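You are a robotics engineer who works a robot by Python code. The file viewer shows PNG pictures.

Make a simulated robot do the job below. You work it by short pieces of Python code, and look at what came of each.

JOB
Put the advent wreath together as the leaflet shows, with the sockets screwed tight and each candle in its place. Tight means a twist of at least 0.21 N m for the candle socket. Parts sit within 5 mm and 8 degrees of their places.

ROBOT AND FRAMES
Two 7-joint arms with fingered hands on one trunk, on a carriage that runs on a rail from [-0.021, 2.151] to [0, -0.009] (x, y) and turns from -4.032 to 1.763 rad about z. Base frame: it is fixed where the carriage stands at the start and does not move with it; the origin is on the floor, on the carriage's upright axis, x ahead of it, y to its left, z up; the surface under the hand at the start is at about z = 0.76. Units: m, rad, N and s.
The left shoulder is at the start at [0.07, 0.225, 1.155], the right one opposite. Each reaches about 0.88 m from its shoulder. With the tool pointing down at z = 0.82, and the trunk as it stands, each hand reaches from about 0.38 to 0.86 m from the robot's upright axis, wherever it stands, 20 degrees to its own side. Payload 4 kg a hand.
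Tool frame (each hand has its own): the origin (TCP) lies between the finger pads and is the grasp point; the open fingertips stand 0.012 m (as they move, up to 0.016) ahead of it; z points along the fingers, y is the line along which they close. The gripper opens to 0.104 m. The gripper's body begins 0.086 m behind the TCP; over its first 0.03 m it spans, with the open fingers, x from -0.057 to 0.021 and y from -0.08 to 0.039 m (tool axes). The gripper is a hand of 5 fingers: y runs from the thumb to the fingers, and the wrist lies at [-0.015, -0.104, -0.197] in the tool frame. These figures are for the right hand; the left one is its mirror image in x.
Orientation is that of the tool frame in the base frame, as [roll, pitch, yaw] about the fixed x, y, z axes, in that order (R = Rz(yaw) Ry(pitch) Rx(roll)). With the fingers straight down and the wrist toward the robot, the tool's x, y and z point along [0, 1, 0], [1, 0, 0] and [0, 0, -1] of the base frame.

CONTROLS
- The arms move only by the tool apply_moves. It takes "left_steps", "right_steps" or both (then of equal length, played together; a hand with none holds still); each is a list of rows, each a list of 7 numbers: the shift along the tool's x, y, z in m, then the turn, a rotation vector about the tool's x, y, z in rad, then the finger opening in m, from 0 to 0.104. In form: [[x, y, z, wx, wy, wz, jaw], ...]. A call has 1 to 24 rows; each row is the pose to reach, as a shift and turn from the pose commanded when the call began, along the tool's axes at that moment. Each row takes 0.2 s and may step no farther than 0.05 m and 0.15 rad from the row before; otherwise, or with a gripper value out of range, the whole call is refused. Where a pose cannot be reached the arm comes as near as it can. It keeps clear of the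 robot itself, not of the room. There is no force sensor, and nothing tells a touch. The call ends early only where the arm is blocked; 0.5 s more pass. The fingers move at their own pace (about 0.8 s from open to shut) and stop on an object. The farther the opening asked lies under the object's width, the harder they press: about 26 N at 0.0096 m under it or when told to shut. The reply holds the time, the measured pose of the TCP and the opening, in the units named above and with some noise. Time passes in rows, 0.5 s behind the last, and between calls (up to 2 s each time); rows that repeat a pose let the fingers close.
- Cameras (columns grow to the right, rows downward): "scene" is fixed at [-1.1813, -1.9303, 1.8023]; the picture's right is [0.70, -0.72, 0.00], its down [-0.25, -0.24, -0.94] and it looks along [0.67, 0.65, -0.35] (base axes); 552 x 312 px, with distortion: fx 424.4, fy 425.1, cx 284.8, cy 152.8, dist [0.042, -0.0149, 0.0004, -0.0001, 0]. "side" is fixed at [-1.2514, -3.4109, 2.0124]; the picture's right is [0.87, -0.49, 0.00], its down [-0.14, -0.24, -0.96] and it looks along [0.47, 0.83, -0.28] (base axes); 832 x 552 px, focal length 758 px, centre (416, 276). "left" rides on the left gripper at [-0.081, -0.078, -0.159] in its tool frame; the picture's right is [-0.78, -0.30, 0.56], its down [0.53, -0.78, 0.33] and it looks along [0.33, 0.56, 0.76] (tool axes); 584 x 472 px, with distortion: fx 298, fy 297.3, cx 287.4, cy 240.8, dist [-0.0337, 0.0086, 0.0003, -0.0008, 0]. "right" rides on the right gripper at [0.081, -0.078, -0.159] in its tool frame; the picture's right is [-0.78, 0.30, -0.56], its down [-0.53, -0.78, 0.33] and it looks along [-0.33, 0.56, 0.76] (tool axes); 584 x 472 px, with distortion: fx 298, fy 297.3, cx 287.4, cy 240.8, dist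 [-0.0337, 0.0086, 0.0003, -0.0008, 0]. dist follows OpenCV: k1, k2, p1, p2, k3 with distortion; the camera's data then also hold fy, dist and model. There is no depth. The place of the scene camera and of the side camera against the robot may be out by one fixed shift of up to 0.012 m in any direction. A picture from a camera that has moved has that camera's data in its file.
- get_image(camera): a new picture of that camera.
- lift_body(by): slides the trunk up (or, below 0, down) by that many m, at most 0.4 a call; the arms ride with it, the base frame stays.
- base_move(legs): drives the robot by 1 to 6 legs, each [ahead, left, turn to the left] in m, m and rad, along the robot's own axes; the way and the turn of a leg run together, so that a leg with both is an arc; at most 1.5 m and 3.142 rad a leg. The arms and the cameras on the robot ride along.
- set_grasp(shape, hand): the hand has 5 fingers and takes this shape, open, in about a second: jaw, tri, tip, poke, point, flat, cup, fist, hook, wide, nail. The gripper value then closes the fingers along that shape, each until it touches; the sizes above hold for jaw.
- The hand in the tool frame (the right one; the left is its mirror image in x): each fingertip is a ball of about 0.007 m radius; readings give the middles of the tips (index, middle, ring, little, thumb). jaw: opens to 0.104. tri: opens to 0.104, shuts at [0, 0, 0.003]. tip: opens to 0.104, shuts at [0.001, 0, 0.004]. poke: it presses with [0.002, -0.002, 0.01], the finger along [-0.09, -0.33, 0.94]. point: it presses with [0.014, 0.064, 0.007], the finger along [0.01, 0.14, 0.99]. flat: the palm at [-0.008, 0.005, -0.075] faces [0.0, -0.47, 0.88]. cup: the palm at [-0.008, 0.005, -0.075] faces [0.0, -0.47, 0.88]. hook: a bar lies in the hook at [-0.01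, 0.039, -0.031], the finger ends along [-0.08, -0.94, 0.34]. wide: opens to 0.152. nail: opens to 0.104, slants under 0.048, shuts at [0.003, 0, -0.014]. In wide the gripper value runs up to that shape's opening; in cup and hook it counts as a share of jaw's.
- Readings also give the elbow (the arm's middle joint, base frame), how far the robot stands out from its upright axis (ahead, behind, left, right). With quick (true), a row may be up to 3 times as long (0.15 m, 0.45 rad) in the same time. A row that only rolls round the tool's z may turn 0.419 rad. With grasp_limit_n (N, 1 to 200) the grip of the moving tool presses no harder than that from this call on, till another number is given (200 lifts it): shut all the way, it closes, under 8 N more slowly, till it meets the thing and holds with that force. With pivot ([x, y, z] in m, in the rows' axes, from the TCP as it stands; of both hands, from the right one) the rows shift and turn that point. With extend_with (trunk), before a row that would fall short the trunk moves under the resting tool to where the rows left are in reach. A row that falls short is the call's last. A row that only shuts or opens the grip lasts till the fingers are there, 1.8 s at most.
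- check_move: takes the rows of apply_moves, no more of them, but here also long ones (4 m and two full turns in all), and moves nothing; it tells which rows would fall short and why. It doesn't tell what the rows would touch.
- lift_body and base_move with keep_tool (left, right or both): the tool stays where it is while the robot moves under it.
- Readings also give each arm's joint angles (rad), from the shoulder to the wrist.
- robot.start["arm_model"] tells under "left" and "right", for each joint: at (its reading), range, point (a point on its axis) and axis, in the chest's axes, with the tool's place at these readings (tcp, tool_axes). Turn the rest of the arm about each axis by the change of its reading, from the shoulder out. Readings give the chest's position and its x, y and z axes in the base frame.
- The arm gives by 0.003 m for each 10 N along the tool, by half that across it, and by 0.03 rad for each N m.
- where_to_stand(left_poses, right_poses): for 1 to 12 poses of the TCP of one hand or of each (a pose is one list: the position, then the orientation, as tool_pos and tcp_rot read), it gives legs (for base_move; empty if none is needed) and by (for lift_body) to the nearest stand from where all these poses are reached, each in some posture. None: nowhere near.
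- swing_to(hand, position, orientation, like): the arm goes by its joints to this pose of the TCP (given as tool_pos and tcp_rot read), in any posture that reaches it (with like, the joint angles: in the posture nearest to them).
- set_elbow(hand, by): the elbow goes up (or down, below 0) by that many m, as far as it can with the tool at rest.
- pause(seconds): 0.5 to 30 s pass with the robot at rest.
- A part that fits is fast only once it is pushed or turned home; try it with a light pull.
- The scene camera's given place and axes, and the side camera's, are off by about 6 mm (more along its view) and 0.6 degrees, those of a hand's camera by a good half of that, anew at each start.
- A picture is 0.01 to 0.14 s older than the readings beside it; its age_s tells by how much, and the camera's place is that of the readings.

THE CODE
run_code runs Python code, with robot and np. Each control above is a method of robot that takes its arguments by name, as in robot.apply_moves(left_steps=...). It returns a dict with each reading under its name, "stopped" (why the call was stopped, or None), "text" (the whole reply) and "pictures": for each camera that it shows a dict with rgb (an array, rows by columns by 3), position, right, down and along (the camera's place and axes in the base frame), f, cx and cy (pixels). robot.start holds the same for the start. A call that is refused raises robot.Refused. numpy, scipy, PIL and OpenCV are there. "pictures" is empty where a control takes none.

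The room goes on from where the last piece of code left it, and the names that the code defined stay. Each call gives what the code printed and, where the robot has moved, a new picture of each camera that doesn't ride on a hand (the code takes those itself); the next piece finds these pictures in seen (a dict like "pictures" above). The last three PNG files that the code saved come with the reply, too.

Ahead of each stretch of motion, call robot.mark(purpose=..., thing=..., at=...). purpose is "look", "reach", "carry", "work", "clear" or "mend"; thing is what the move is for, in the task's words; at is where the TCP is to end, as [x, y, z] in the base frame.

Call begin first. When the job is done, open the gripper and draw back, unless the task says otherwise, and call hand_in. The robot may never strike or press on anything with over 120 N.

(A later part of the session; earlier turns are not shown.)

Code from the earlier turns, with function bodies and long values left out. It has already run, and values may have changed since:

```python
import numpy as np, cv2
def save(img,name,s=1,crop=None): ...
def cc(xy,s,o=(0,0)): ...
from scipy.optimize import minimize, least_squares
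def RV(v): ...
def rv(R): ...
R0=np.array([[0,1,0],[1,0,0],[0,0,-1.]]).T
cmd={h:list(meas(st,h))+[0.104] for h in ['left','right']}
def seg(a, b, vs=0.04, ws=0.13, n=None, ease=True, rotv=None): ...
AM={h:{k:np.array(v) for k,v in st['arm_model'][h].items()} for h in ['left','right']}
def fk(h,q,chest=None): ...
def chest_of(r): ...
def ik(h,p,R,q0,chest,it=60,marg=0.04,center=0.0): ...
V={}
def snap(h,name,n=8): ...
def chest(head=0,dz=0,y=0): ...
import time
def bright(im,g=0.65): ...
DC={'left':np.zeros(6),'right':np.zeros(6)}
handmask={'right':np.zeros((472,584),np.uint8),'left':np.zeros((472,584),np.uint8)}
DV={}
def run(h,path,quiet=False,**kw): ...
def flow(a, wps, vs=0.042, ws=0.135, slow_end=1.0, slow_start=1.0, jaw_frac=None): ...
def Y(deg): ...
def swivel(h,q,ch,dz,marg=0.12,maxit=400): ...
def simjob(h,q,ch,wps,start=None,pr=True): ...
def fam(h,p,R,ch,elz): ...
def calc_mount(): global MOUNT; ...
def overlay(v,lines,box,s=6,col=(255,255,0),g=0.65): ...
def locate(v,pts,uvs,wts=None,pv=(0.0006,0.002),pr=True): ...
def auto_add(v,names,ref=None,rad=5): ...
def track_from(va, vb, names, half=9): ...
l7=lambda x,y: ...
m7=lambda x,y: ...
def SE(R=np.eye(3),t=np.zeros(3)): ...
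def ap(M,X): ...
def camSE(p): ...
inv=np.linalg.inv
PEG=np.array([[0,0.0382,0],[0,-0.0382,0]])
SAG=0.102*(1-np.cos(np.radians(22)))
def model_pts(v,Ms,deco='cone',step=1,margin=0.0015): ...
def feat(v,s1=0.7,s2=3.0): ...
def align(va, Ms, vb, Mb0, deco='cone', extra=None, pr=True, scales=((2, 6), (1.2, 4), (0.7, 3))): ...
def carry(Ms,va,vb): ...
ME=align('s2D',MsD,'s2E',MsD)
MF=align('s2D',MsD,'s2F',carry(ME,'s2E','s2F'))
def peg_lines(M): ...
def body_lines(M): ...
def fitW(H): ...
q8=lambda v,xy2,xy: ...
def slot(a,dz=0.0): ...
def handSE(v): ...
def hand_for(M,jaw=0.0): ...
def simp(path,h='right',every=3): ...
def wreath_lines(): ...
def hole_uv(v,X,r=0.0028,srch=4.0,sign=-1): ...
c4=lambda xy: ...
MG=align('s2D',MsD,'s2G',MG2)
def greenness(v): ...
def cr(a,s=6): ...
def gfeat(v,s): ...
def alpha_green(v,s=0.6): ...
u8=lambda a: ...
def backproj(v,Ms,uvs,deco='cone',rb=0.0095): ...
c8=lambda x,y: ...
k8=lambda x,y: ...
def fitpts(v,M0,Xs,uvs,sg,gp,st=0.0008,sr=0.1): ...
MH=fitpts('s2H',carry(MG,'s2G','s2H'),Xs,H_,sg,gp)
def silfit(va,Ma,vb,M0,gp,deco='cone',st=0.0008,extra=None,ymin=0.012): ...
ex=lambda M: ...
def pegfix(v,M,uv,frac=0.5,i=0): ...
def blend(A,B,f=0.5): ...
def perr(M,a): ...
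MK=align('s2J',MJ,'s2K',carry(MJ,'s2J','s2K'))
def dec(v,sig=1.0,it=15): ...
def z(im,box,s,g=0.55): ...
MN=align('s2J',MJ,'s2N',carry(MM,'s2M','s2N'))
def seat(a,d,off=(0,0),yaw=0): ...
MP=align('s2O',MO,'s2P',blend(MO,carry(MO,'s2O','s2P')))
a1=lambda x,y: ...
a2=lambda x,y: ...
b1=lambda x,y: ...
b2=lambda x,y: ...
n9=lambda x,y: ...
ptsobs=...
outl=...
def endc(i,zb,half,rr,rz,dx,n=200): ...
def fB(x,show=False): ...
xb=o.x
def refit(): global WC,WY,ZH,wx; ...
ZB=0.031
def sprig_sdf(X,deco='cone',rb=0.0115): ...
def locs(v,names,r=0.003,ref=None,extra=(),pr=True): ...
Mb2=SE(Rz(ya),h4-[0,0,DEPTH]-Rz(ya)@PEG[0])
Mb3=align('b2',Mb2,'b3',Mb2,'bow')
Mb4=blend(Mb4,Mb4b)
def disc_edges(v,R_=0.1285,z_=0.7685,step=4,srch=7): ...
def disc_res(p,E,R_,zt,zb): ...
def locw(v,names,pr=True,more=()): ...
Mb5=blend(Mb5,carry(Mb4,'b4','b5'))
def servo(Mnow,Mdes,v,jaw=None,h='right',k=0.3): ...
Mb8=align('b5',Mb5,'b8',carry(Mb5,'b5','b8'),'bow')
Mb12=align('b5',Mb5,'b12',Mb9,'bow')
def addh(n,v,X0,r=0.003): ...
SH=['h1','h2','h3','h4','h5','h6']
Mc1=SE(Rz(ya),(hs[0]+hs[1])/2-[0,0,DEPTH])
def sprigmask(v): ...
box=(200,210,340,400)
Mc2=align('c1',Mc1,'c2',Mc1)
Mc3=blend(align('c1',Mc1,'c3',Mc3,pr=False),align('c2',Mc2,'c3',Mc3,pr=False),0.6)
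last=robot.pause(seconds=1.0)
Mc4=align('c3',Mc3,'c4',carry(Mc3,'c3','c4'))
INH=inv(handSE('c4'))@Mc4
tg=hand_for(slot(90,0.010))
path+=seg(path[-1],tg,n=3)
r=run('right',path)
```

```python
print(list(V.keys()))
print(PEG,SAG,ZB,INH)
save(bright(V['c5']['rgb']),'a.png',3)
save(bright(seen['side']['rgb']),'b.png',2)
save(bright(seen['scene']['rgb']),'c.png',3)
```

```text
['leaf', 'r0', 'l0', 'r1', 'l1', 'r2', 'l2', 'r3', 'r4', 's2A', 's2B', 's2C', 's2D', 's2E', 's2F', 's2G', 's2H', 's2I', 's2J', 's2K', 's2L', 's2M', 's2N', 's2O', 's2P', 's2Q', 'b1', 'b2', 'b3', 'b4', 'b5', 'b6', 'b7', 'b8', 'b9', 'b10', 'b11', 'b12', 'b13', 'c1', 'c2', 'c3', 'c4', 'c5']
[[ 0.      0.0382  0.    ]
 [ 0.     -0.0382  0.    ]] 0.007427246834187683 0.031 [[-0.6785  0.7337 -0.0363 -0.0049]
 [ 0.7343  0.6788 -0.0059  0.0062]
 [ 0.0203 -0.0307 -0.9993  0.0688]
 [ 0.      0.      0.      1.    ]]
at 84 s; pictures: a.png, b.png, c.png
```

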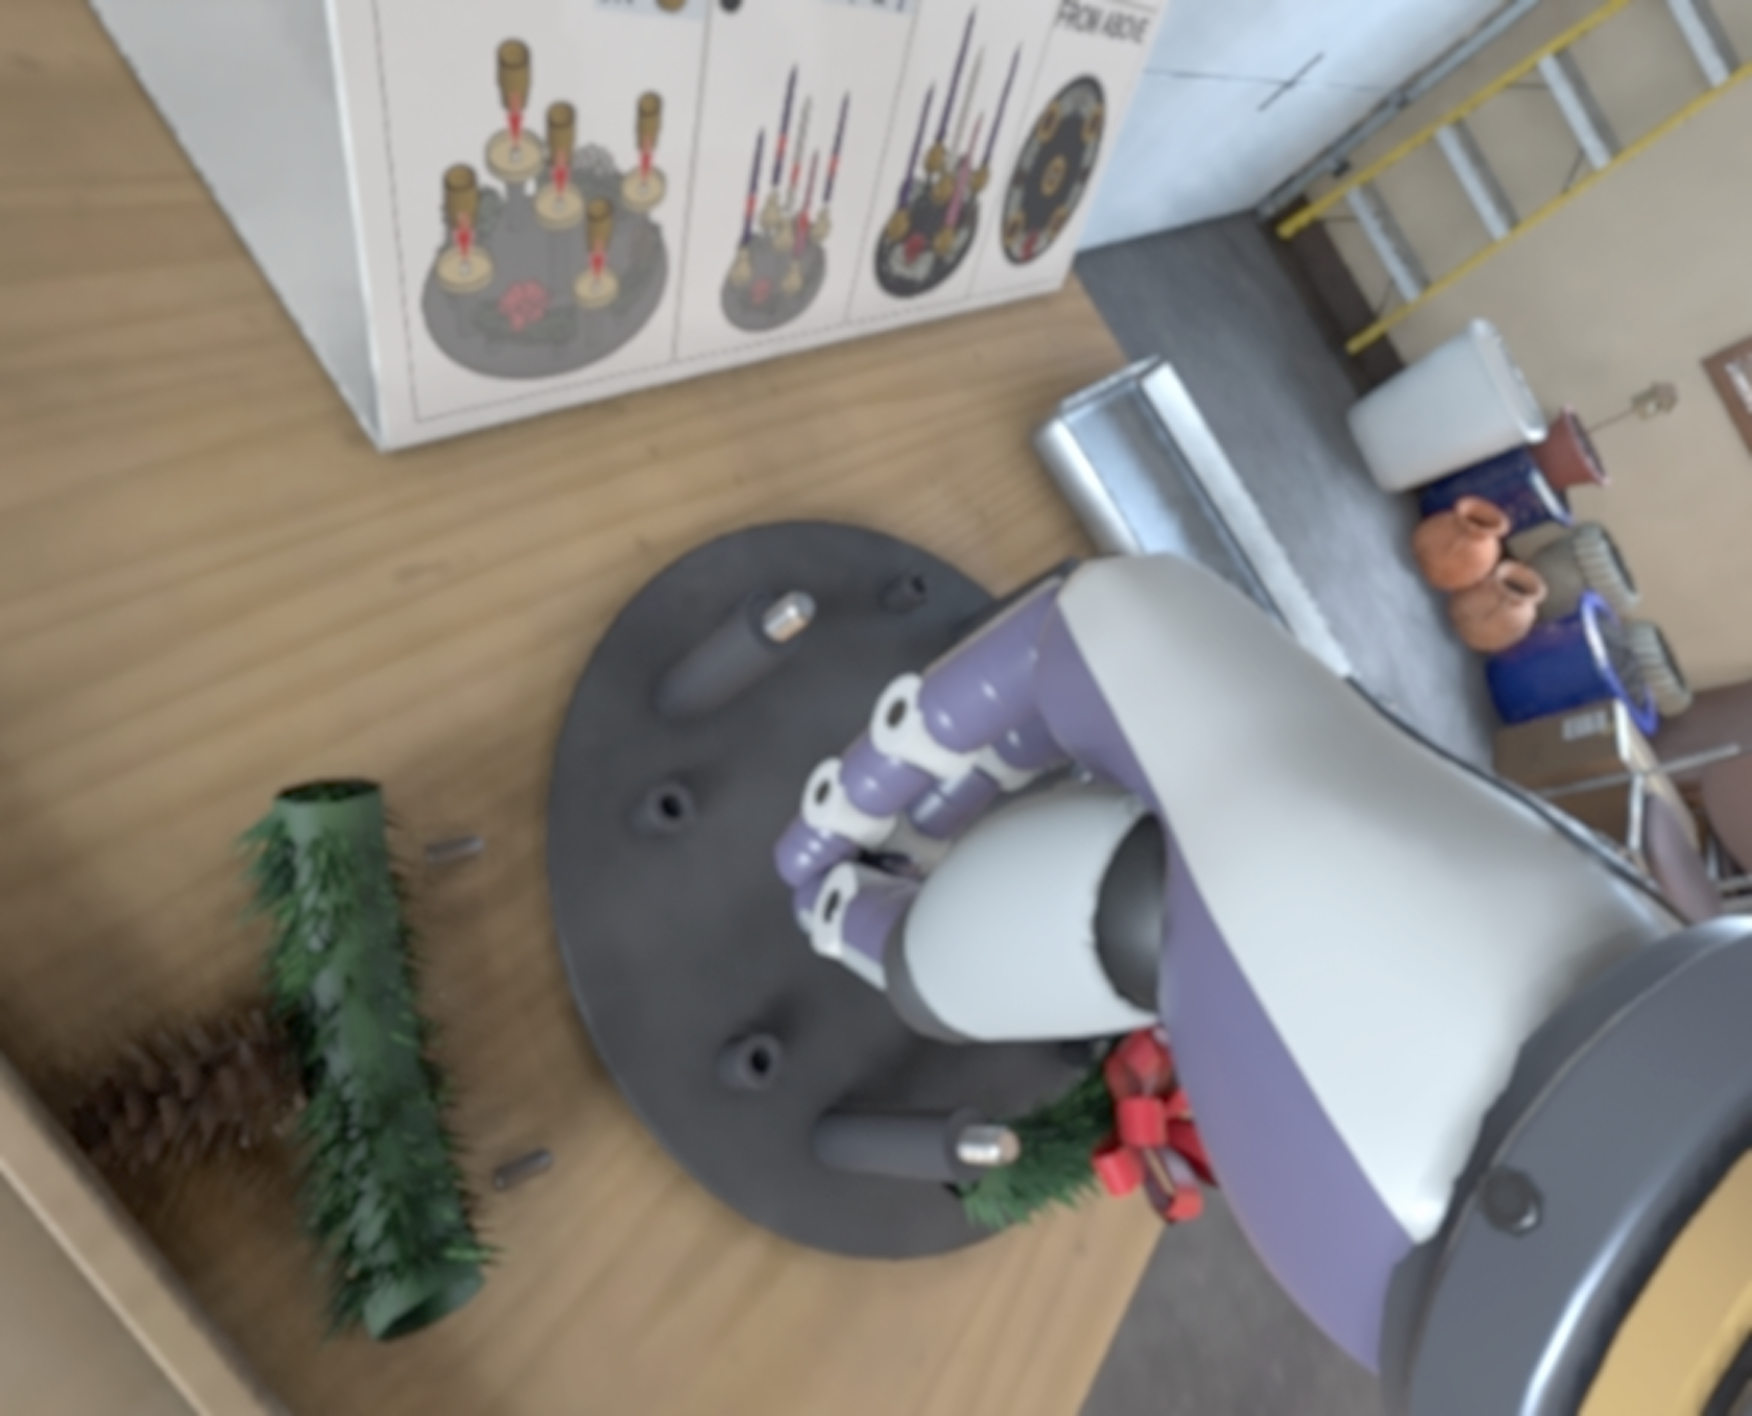

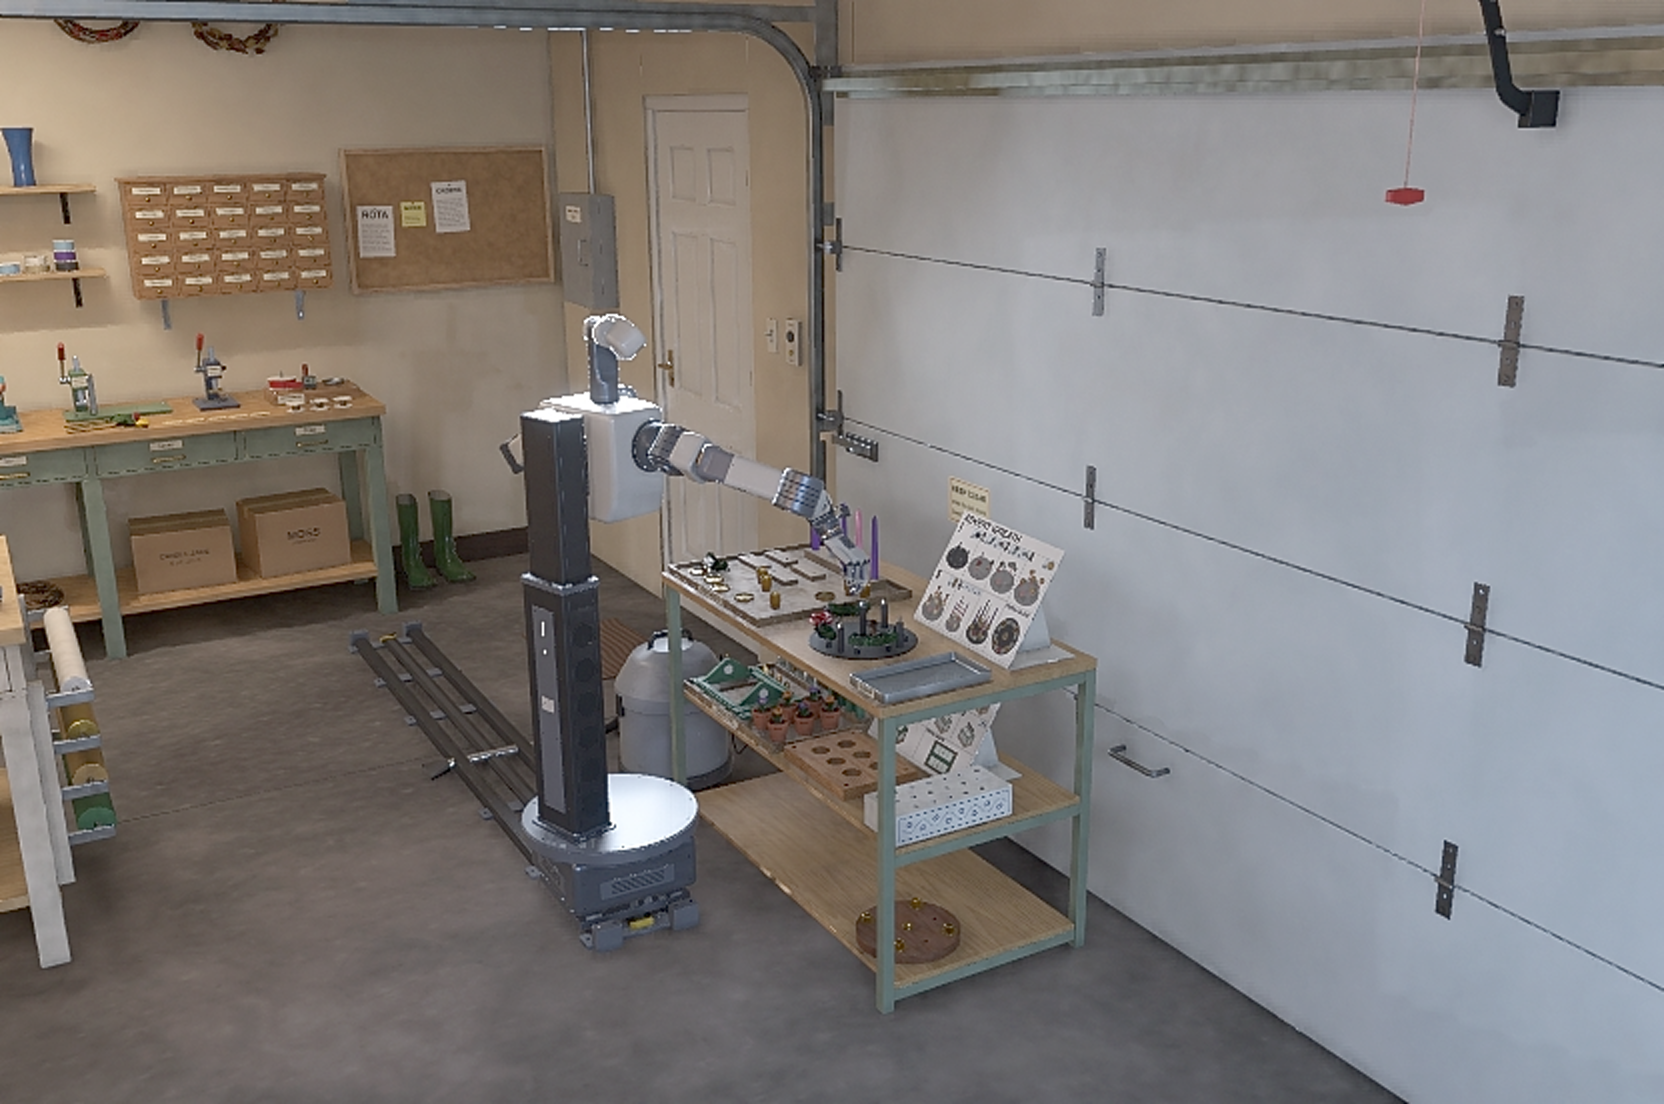

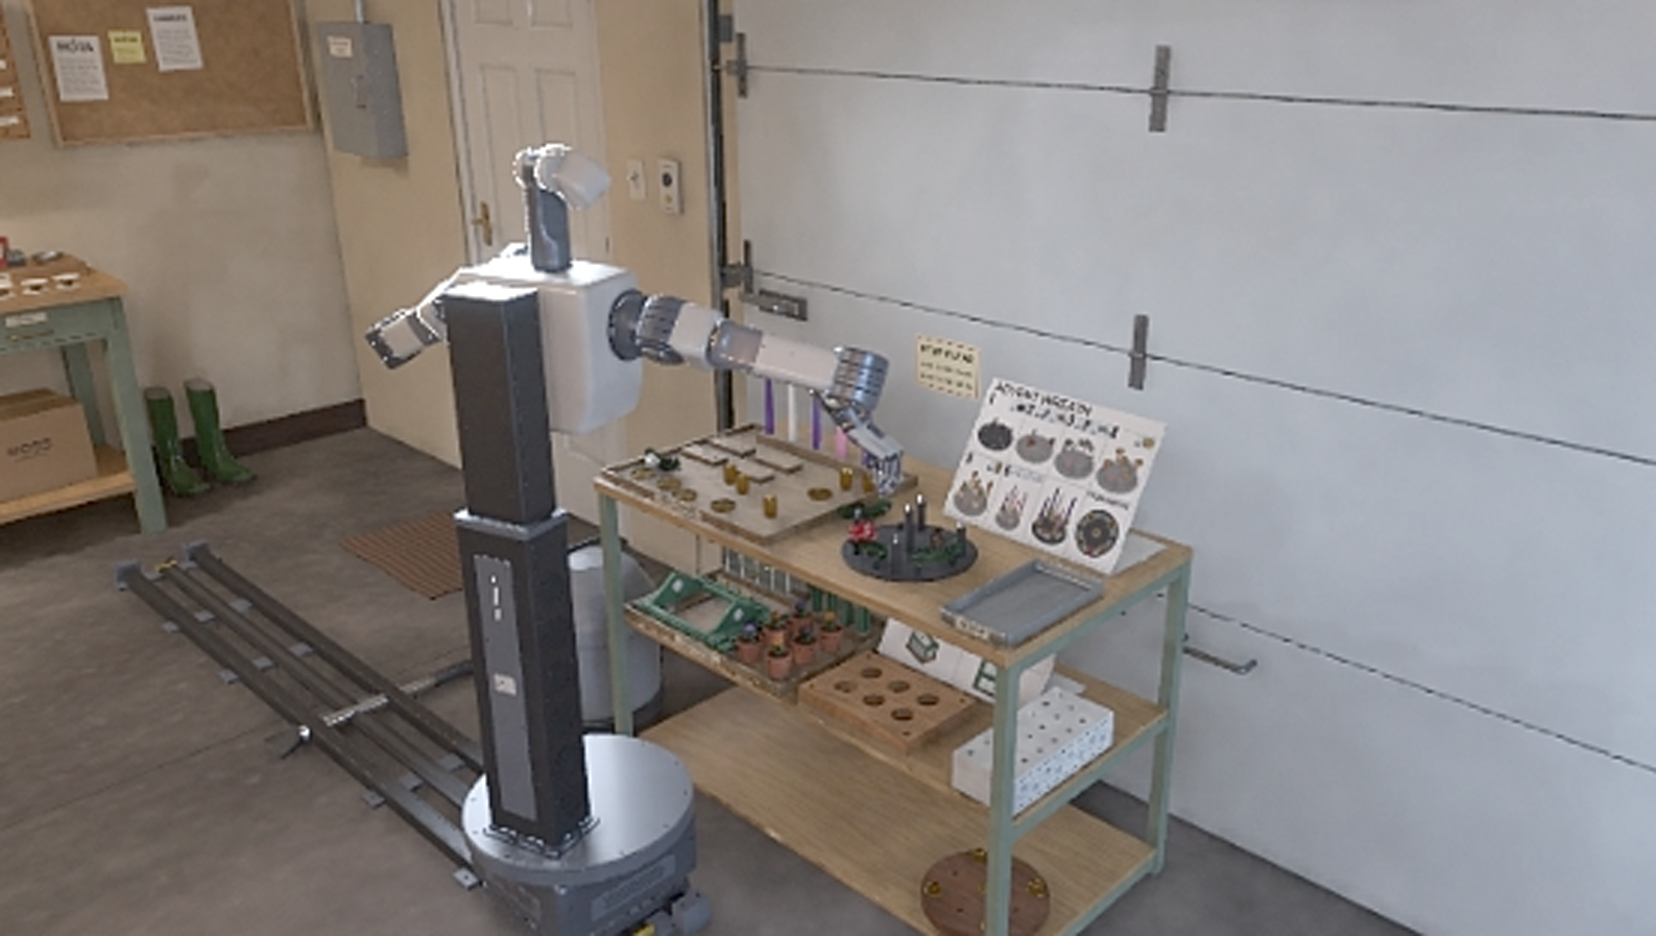

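```python
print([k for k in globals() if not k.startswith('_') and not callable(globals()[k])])
print(ptsobs,[(a,b,len(c)) for a,b,c in outl])
print(DV.get('c5'))
save(bright(V['c5']['rgb'],0.55),'a.png',8,(10,245,210,460))
```

```text
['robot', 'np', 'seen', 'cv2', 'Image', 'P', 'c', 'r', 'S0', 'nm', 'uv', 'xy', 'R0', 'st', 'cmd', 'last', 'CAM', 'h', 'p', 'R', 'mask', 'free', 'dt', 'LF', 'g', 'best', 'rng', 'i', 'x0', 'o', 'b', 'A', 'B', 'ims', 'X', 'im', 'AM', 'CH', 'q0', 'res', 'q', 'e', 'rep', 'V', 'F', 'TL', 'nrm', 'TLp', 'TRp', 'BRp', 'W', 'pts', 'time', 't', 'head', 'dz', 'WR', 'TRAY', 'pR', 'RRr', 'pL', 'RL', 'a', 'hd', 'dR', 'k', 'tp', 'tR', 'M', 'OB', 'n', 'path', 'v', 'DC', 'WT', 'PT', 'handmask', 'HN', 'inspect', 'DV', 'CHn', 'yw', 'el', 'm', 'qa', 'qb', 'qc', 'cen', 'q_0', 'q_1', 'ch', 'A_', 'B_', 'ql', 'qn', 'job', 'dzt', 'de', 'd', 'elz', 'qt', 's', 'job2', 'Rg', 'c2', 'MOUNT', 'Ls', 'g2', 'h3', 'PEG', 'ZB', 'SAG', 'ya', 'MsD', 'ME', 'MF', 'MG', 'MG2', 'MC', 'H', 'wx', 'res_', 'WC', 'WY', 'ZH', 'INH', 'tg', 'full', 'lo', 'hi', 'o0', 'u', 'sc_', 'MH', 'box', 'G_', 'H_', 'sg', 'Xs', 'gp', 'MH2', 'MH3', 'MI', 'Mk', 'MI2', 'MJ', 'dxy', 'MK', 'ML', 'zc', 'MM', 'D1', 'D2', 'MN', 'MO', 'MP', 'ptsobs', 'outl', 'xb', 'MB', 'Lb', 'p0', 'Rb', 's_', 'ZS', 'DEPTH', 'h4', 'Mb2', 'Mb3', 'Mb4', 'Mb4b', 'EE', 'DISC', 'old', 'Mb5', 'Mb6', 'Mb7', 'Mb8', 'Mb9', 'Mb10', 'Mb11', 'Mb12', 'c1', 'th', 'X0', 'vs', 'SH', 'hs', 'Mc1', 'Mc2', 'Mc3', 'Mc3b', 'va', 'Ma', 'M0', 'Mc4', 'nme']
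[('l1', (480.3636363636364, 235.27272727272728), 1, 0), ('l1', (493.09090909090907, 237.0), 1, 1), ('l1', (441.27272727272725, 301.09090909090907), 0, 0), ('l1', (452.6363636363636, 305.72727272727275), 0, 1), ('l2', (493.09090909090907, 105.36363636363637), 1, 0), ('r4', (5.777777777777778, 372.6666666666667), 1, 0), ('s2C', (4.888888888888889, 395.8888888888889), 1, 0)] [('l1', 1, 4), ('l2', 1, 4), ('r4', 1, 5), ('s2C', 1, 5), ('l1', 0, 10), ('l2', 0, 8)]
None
at 84 s; pictures: a.png
```

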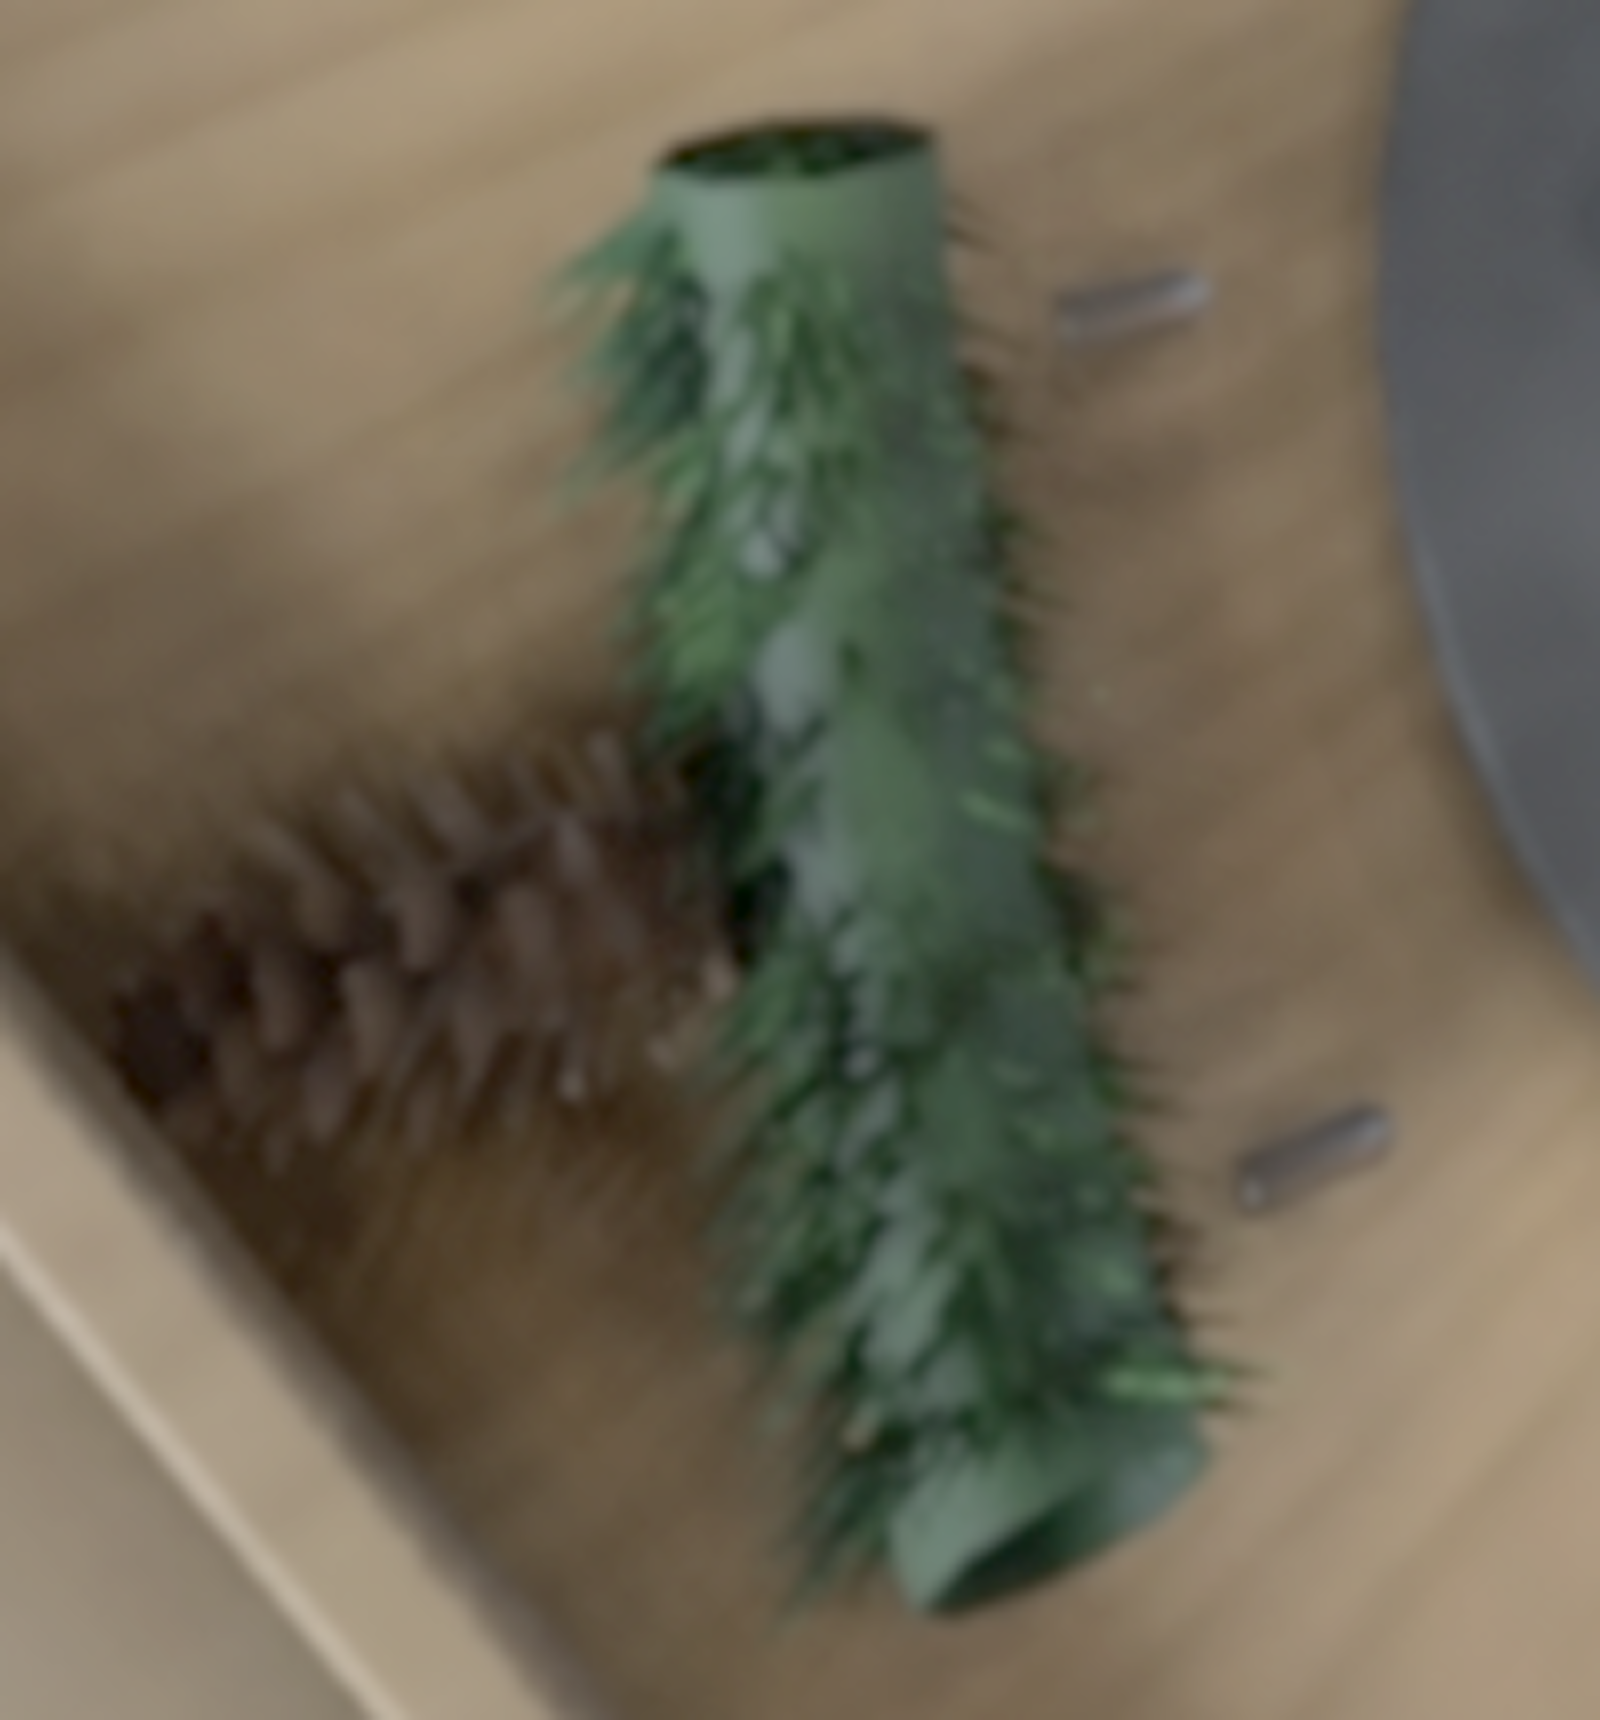

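```python
print(xb)
locw('c5',['L1','L2'])
old_obs=(ptsobs,outl)
o_=(10,245);q_=lambda *xy:cc(xy,8,o_)
ptsobs=[('c5',q_(1212,288),0,0),('c5',q_(1060,318),0,1),('c5',q_(1392,1122),1,0),('c5',q_(1238,1190),1,1)]
outl=[('c5',0,[q_(652,172),q_(700,145),q_(760,125),q_(860,117),q_(938,140),q_(890,165),q_(800,182),q_(720,183)]),('c5',1,[q_(922,1608),q_(970,1610),q_(1060,1572),q_(1150,1515),q_(1212,1455),q_(1150,1445),q_(1050,1492),q_(970,1555)])]
R_=np.array([[0,0,1],[1,0,0],[0,1,0]],float).T
x0=np.r_[0.55,-0.29,0.775,rv(R_),xb[6:]]
for free in (False,True):
    f=lambda x:np.r_[fB(x),(x[6:]-xb[6:])/(np.array([.001,.001,.02,.001,.001,.001])*(1 if free else 0.01))]
    o=least_squares(f,x0,x_scale=1e-3);xF=o.x;MF2=SE(RV(xF[3:6]),xF[:3]);print(np.round(xF,4),np.round(o.fun,1));print(np.round(MF2,4))
    print('centre',ap(MF2,[[-SAG,0,ZB],[-SAG,0,0.063],[-SAG,0,0.085]]),ap(MF2,PEG), np.sqrt(np.diag(inv(o.jac.T@o.jac)))[:6]*0.4)
save(overlay('c5',peg_lines(MF2)+body_lines(MF2)+wreath_lines()+[ap(MF2,[[-SAG,0,0.04],[-SAG,0,0.085]])],(10,245,290,460),6),'a.png')
```

```text
[ 0.4735  0.265   0.7791 -0.0077 -1.1814 -0.061   0.0314  0.0126  0.5561  0.0119  0.0111  0.0044]
c5 dv [ 0.65 -0.31  0.64 -0.46 -1.07 -0.27] res [-0.16, 0.1, 0.03, -0.19] edge 51 0.15
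[ 0.5589 -0.278   0.782  -1.5244 -1.1301 -1.4691  0.0314  0.0126  0.5561  0.0119  0.0111  0.0044] [-1.   2.1 -0.2  2.4 -0.2  0.8  1.  -0.1 -1.6 -1.7 -2.1 -2.1 -1.8  3.4  5.8  3.6 -0.4 -0.9 -0.2  0.6  1.1 -0.7 -0.1  1.4  2.2  0.   0.  -0.1 -0.   0.  -0. ]
[[-0.0363  0.9332  0.3574  0.5589]
 [ 0.1061 -0.352   0.93   -0.278 ]
 [ 0.9937  0.0717 -0.0862  0.782 ]
 [ 0.      0.      0.      1.    ]]
centre [[ 0.5702 -0.2499  0.7719]
 [ 0.5817 -0.2202  0.7691]
 [ 0.5895 -0.1997  0.7672]] [[ 0.5945 -0.2914  0.7847]
 [ 0.5232 -0.2645  0.7792]] [0.0001 0.0001 0.0005 0.013  0.0133 0.0104]
[ 0.561  -0.272   0.807  -1.2035 -1.4207 -1.722   0.0301  0.0123  0.5201  0.0119  0.0127  0.0031] [ 1.2 -1.4 -0.1  0.9 -1.2 -1.   0.4  0.2 -1.2 -1.9 -2.6 -3.1 -2.5  2.2  5.1  3.3  0.7 -0.2 -0.8 -0.5  1.1 -0.3 -1.3 -0.3  1.5 -1.3 -0.3 -1.8  0.   1.6 -1.3]
[[-0.4119  0.8708  0.2683  0.561 ]
 [ 0.098  -0.2504  0.9632 -0.272 ]
 [ 0.9059  0.4231  0.0178  0.807 ]
 [ 0.      0.      0.      1.    ]]
centre [[ 0.5724 -0.2429  0.8008]
 [ 0.581  -0.212   0.8014]
 [ 0.5869 -0.1909  0.8018]] [[ 0.5943 -0.2816  0.8231]
 [ 0.5277 -0.2624  0.7908]] [0.0002 0.0003 0.0012 0.0156 0.0175 0.0075]
at 84 s; pictures: a.png
```

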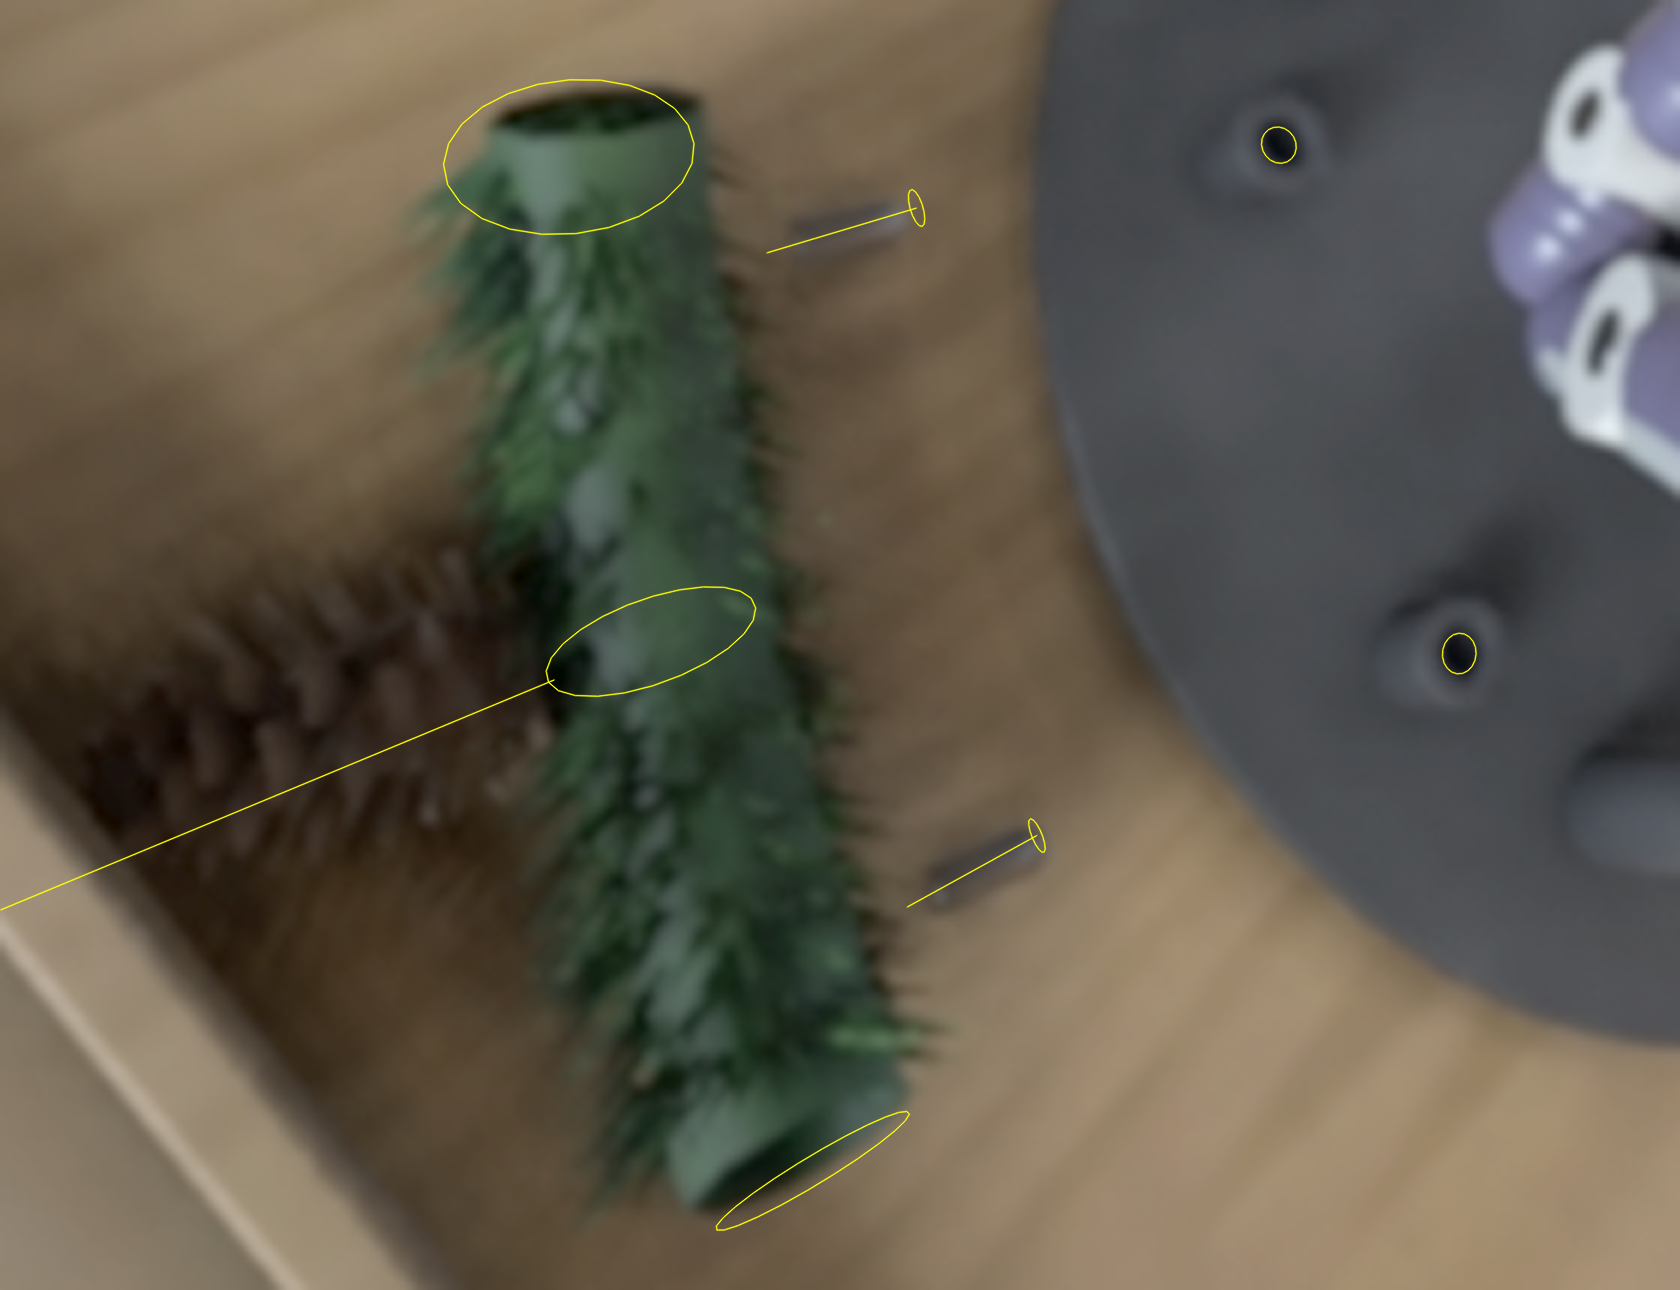

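```python
print(AM['right']['range'].T, AM['left']['range'].T)
print(last['right_fingertips'],last['left_fingertips'],last['left_joint angles'],last['chest position'])
print(DC,{k:np.round(v[0],4) for k,v in MOUNT.items()})
save(bright(V['l1']['rgb']),'a.png',3)
```

```text
[[-1.1519 -0.4014 -2.5656  0.0349 -2.8623 -2.0071 -3.002 ]
 [ 2.9671  2.5656  2.5656  2.5133  2.8623  2.0071  3.002 ]] [[-1.1519 -0.4014 -2.5656  0.0349 -2.8623 -2.0071 -3.002 ]
 [ 2.9671  2.5656  2.5656  2.5133  2.8623  2.0071  3.002 ]]
[[0.0086, 0.0042, 0.0034], [-0.0075, 0.0031, 0.0027], [-0.0248, -0.0065, -0.0587], [-0.036, -0.0072, -0.0648], [0.001, -0.002, 0.0028]] [[-0.0062, 0.0585, 0.0033], [0.0114, 0.0593, 0.0039], [0.0281, 0.0595, -0.0004], [0.0431, 0.0568, -0.0187], [0.0003, -0.0592, 0.0008]] [0.51, 1.091, -0.23, 1.885, 1.351, -1.356, -0.164] [0.0004, 0.001, 1.2353]
{'left': array([-0.0013,  0.0051,  0.0048,  0.0002, -0.0004,  0.0003]), 'right': array([0.0019, 0.0004, 0.001 , 0.0013, 0.0038, 0.0035])} {'left': array([-0.0761, -0.0803, -0.1529]), 'right': array([ 0.0785, -0.0771, -0.1582])}
at 84 s; pictures: a.png
```

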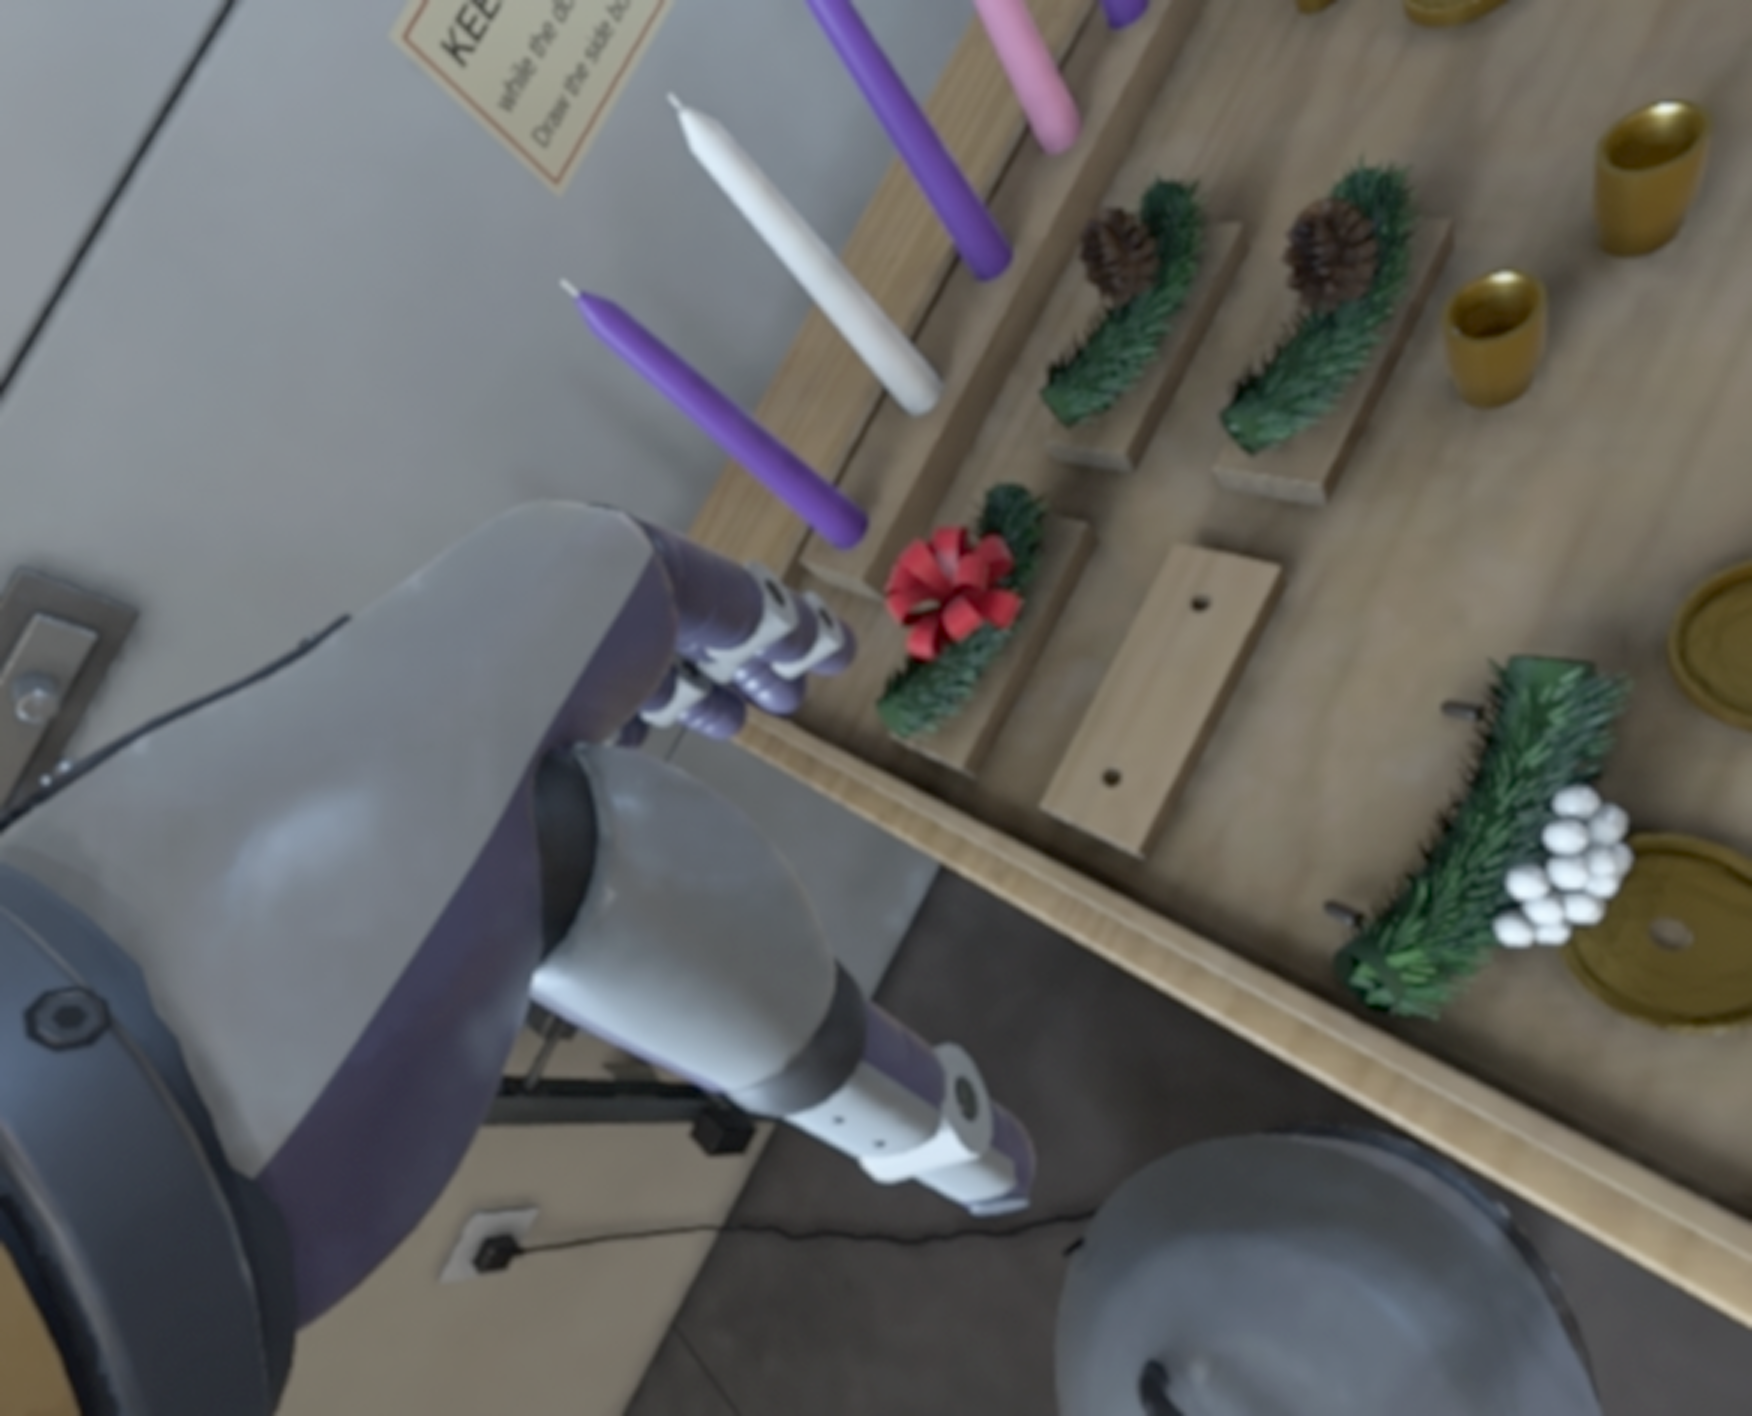

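```python
def yr(h,p,ch,y0,elz=(0.98,1.08,1.18),tilt=np.eye(3)):
    out=[]
    for ez in elz:
        try: q=fam(h,np.array(p),Y(y0),ch,ez)
        except Exception as e: out.append(None);continue
        r=[]
        for sg in (-1,1):
            qq=q.copy();y=y0
            while abs(y-y0)<220:
                q2,e=ik(h,np.array(p),Y(y+sg*5),qq,ch,it=15,marg=0.1)
                if e>1e-3 or np.abs(q2-qq).max()>0.35: break
                qq=q2;y+=sg*5
            r.append(int(y))
        out.append((round(fk(h,q,ch)[2][3][2],2),r))
    return out
t0=time.time()
for hd in (-0.3,-0.55):
    ch=chest(hd,0.08)
    print('heading',hd)
    for h in ('left','right'):
        for nm,p in [('fallen',(0.55,-0.245,0.78)),('Lslot',(0.542,-0.325,0.80)),('Bslot',(0.61,-0.45,0.80)),('berry',(0.44,0.265,0.79)),('FR',(0.561,-0.511,0.87)),('NR',(0.423,-0.471,0.87))]:
            print(' ',h,nm,yr(h,p,ch,int(np.degrees(np.arctan2(p[1],p[0])))+(-20 if h=='left' else 20),elz=(1.0,1.12)))
print(time.time()-t0)
```

```text
heading -0.3
  left fallen [(np.float64(1.0), [-124, 31]), (np.float64(1.12), [-124, 31])]
  left Lslot [(np.float64(1.0), [-100, -5]), (np.float64(1.12), [-100, -5])]
  left Bslot [None, None]
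  left berry [(np.float64(0.91), [-209, 116]), (np.float64(1.12), [-79, 66])]
  left FR [None, None]
  left NR [None, None]
  right fallen [(np.float64(1.0), [-124, 111]), (np.float64(1.12), [-129, 31])]
  right Lslot [(np.float64(1.0), [-140, 105]), (np.float64(1.12), [-140, 105])]
  right Bslot [(np.float64(1.0), [-96, 39]), (np.float64(1.12), [-96, 39])]
  right berry [None, None]
  right FR [(np.float64(1.0), [-127, 58]), (np.float64(1.12), [-127, 58])]
  right NR [(np.float64(1.0), [-133, 172]), (np.float64(1.12), [-143, 172])]
heading -0.55
  left fallen [(np.float64(1.0), [-159, 81]), (np.float64(1.12), [-79, 81])]
  left Lslot [(np.float64(1.0), [-135, 40]), (np.float64(1.12), [-135, 40])]
  left Bslot [None, None]
  left berry [(np.float64(1.0), [-209, 136]), (np.float64(1.12), [-59, 231])]
  left FR [None, None]
  left NR [(np.float64(1.01), [-123, -23]), (np.float64(1.12), [-123, -23])]
  right fallen [(np.float64(1.0), [-79, 76]), (np.float64(1.12), [-79, 76])]
  right Lslot [(np.float64(1.0), [-100, 70]), (np.float64(1.12), [-100, 70])]
  right Bslot [(np.float64(1.05), [-56, 4]), (np.float64(1.12), [-56, 4])]
  right berry [None, None]
  right FR [(np.float64(1.02), [-92, 28]), (np.float64(1.12), [-92, 28])]
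  right NR [(np.float64(1.0), [-123, 127]), (np.float64(1.12), [-163, 127])]
166.4928011894226
at 84 s; pictures: none, as the robot has not moved
```

```python
for v,M in [('s2E',ME),('s2F',MF),('s2G',MG),('s2H',MH),('s2K',MK),('s2N',MN),('s2P',MP),('b2',Mb2),('b3',Mb3),('b4',Mb4),('b5',Mb5),('b8',Mb8),('b12',Mb12),('c1',Mc1),('c2',Mc2),('c3',Mc3)]:
    Hh=handSE(v);t=ap(inv(M)@Hh,V[v]['tips']);print(v,np.round(t[[0,1,4]]*1000).astype(int).tolist(), np.round(V[v]['tips'][[0,1,4],1]*1000,1))
ch=chest_of(last);qr=np.array(last['right_joint angles'])
def yr2(h,q,p,y0,ch,T=np.eye(3)):
    r=[]
    for sg in (-1,1):
        qq=q.copy();y=y0
        while abs(y-y0)<260:
            q2,e=ik(h,np.array(p),Y(y+sg*6)@T,qq,ch,it=12,marg=0.1)
            if e>1e-3 or np.abs(q2-qq).max()>0.4: break
            qq=q2;y+=sg*6
        r.append((int(y),np.round(qq,1).tolist()))
    return r
t0=time.time()
for nm,p in [('fallen',(0.592,-0.258,0.78)),('Lslot',(0.542,-0.325,0.80)),('Bslot',(0.61,-0.45,0.82)),('berry',(0.425,0.27,0.80))]:
    q=simjob('right',qr,ch,[('a',(0.55,-0.3,0.88),-20),('b',p,-10 if nm!='berry' else 30)],pr=False)[-1][1]
    for dz in (0,-0.12):
        q1=swivel('right',q,ch,dz)[0] if dz else q
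        print(nm,np.round(fk('right',q1,ch)[2][3],2),yr2('right',q1,p,-10 if nm!='berry' else 30,ch))
print(time.time()-t0)
```

```text
s2E [[10, 6, 47], [12, -12, 46], [-22, 5, 47]] [ 15.4  21.4 -15.5]
s2F [[9, 7, 47], [10, -10, 47], [-21, 7, 45]] [ 15.4  19.9 -14.5]
s2G [[7, 8, 49], [9, -10, 49], [-23, 7, 46]] [ 14.2  20.6 -14.6]
s2H [[5, 9, 49], [7, -10, 51], [-24, 7, 46]] [ 12.9  17.6 -15.6]
s2K [[6, 9, 50], [9, -9, 52], [-23, 8, 46]] [ 12.   18.3 -16.5]
s2N [[7, 9, 48], [9, -10, 50], [-20, 8, 46]] [ 11.9  17.9 -14.6]
s2P [[9, 8, 51], [10, -9, 53], [-24, 9, 45]] [ 14.4  19.8 -18.5]
b2 [[31, 14, 57], [34, -2, 57], [-53, -9, 58]] [ 43.   43.3 -44.2]
b3 [[16, 12, 56], [20, -5, 57], [-37, -5, 59]] [ 25.9  26.5 -29.7]
b4 [[17, 11, 57], [19, -5, 57], [-37, -6, 59]] [ 25.9  25.  -29.7]
b5 [[14, 12, 57], [18, -6, 57], [-37, -6, 60]] [ 23.8  24.8 -29.7]
b8 [[14, 12, 56], [19, -6, 56], [-37, -6, 59]] [ 23.8  24.8 -29.7]
b12 [[14, 12, 54], [17, -8, 56], [-34, -8, 57]] [ 23.4  22.8 -27.3]
c1 [[8, 26, 59], [22, 13, 58], [-31, -22, 59]] [ 29.2  31.2 -31.6]
c2 [[1, 19, 61], [11, 5, 60], [-23, -14, 61]] [ 17.5  15.4 -22.9]
c3 [[-4, 17, 65], [8, 5, 65], [-22, -10, 66]] [ 14.1  15.4 -17.2]
fallen [ 0.32 -0.47  1.15] [(-124, [0.9, 0.8, -1.2, 1.2, 1.0, -1.9, 2.9]), (38, [1.2, 1.3, -1.9, 1.6, 1.3, -0.2, 0.1])]
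fallen [ 0.23 -0.44  1.03] [(-196, [1.1, 0.0, 1.5, 0.8, -1.3, -1.9, 2.9]), (188, [0.9, 0.7, -1.1, 0.9, 1.4, -1.9, -2.9])]
Lslot [ 0.27 -0.5   1.2 ] [(-124, [0.8, 1.0, -1.2, 1.5, 1.0, -1.9, 2.9]), (26, [0.8, 1.5, -1.6, 1.8, 0.8, -0.2, 0.7])]
Lslot [ 0.18 -0.49  1.08] [(-220, [1.2, 0.1, 1.7, 1.1, -1.4, -1.9, 2.9]), (32, [-0.3, 1.5, -0.4, 1.8, 1.3, -0.3, 0.1])]
Bslot [ 0.26 -0.51  1.21] [(-172, [1.1, 0.8, -1.1, 0.3, 1.2, -1.9, 2.8]), (2, [0.8, 1.5, -1.5, 1.5, 1.2, -0.3, 0.6])]
Bslot [ 0.2  -0.5   1.09] [(-172, [1.0, 0.5, 1.0, 0.3, -1.0, -1.9, 2.5]), (98, [0.8, 0.9, -0.4, 0.4, 1.5, -1.7, -2.2])]
berry [ 0.4  -0.11  1.03] [(-30, [0.8, -0.3, -1.4, 1.1, 0.2, -1.9, 2.0]), (168, [1.2, -0.3, -1.7, 0.5, 2.0, -1.4, -2.0])]
berry [ 0.19 -0.07  0.92] [(-30, [0.8, -0.3, -1.3, 1.1, 0.1, -1.9, 2.0]), (168, [1.0, -0.3, -1.1, 0.5, 1.3, -1.6, -1.9])]
4.3202807903289795
at 84 s; pictures: none, as the robot has not moved
```

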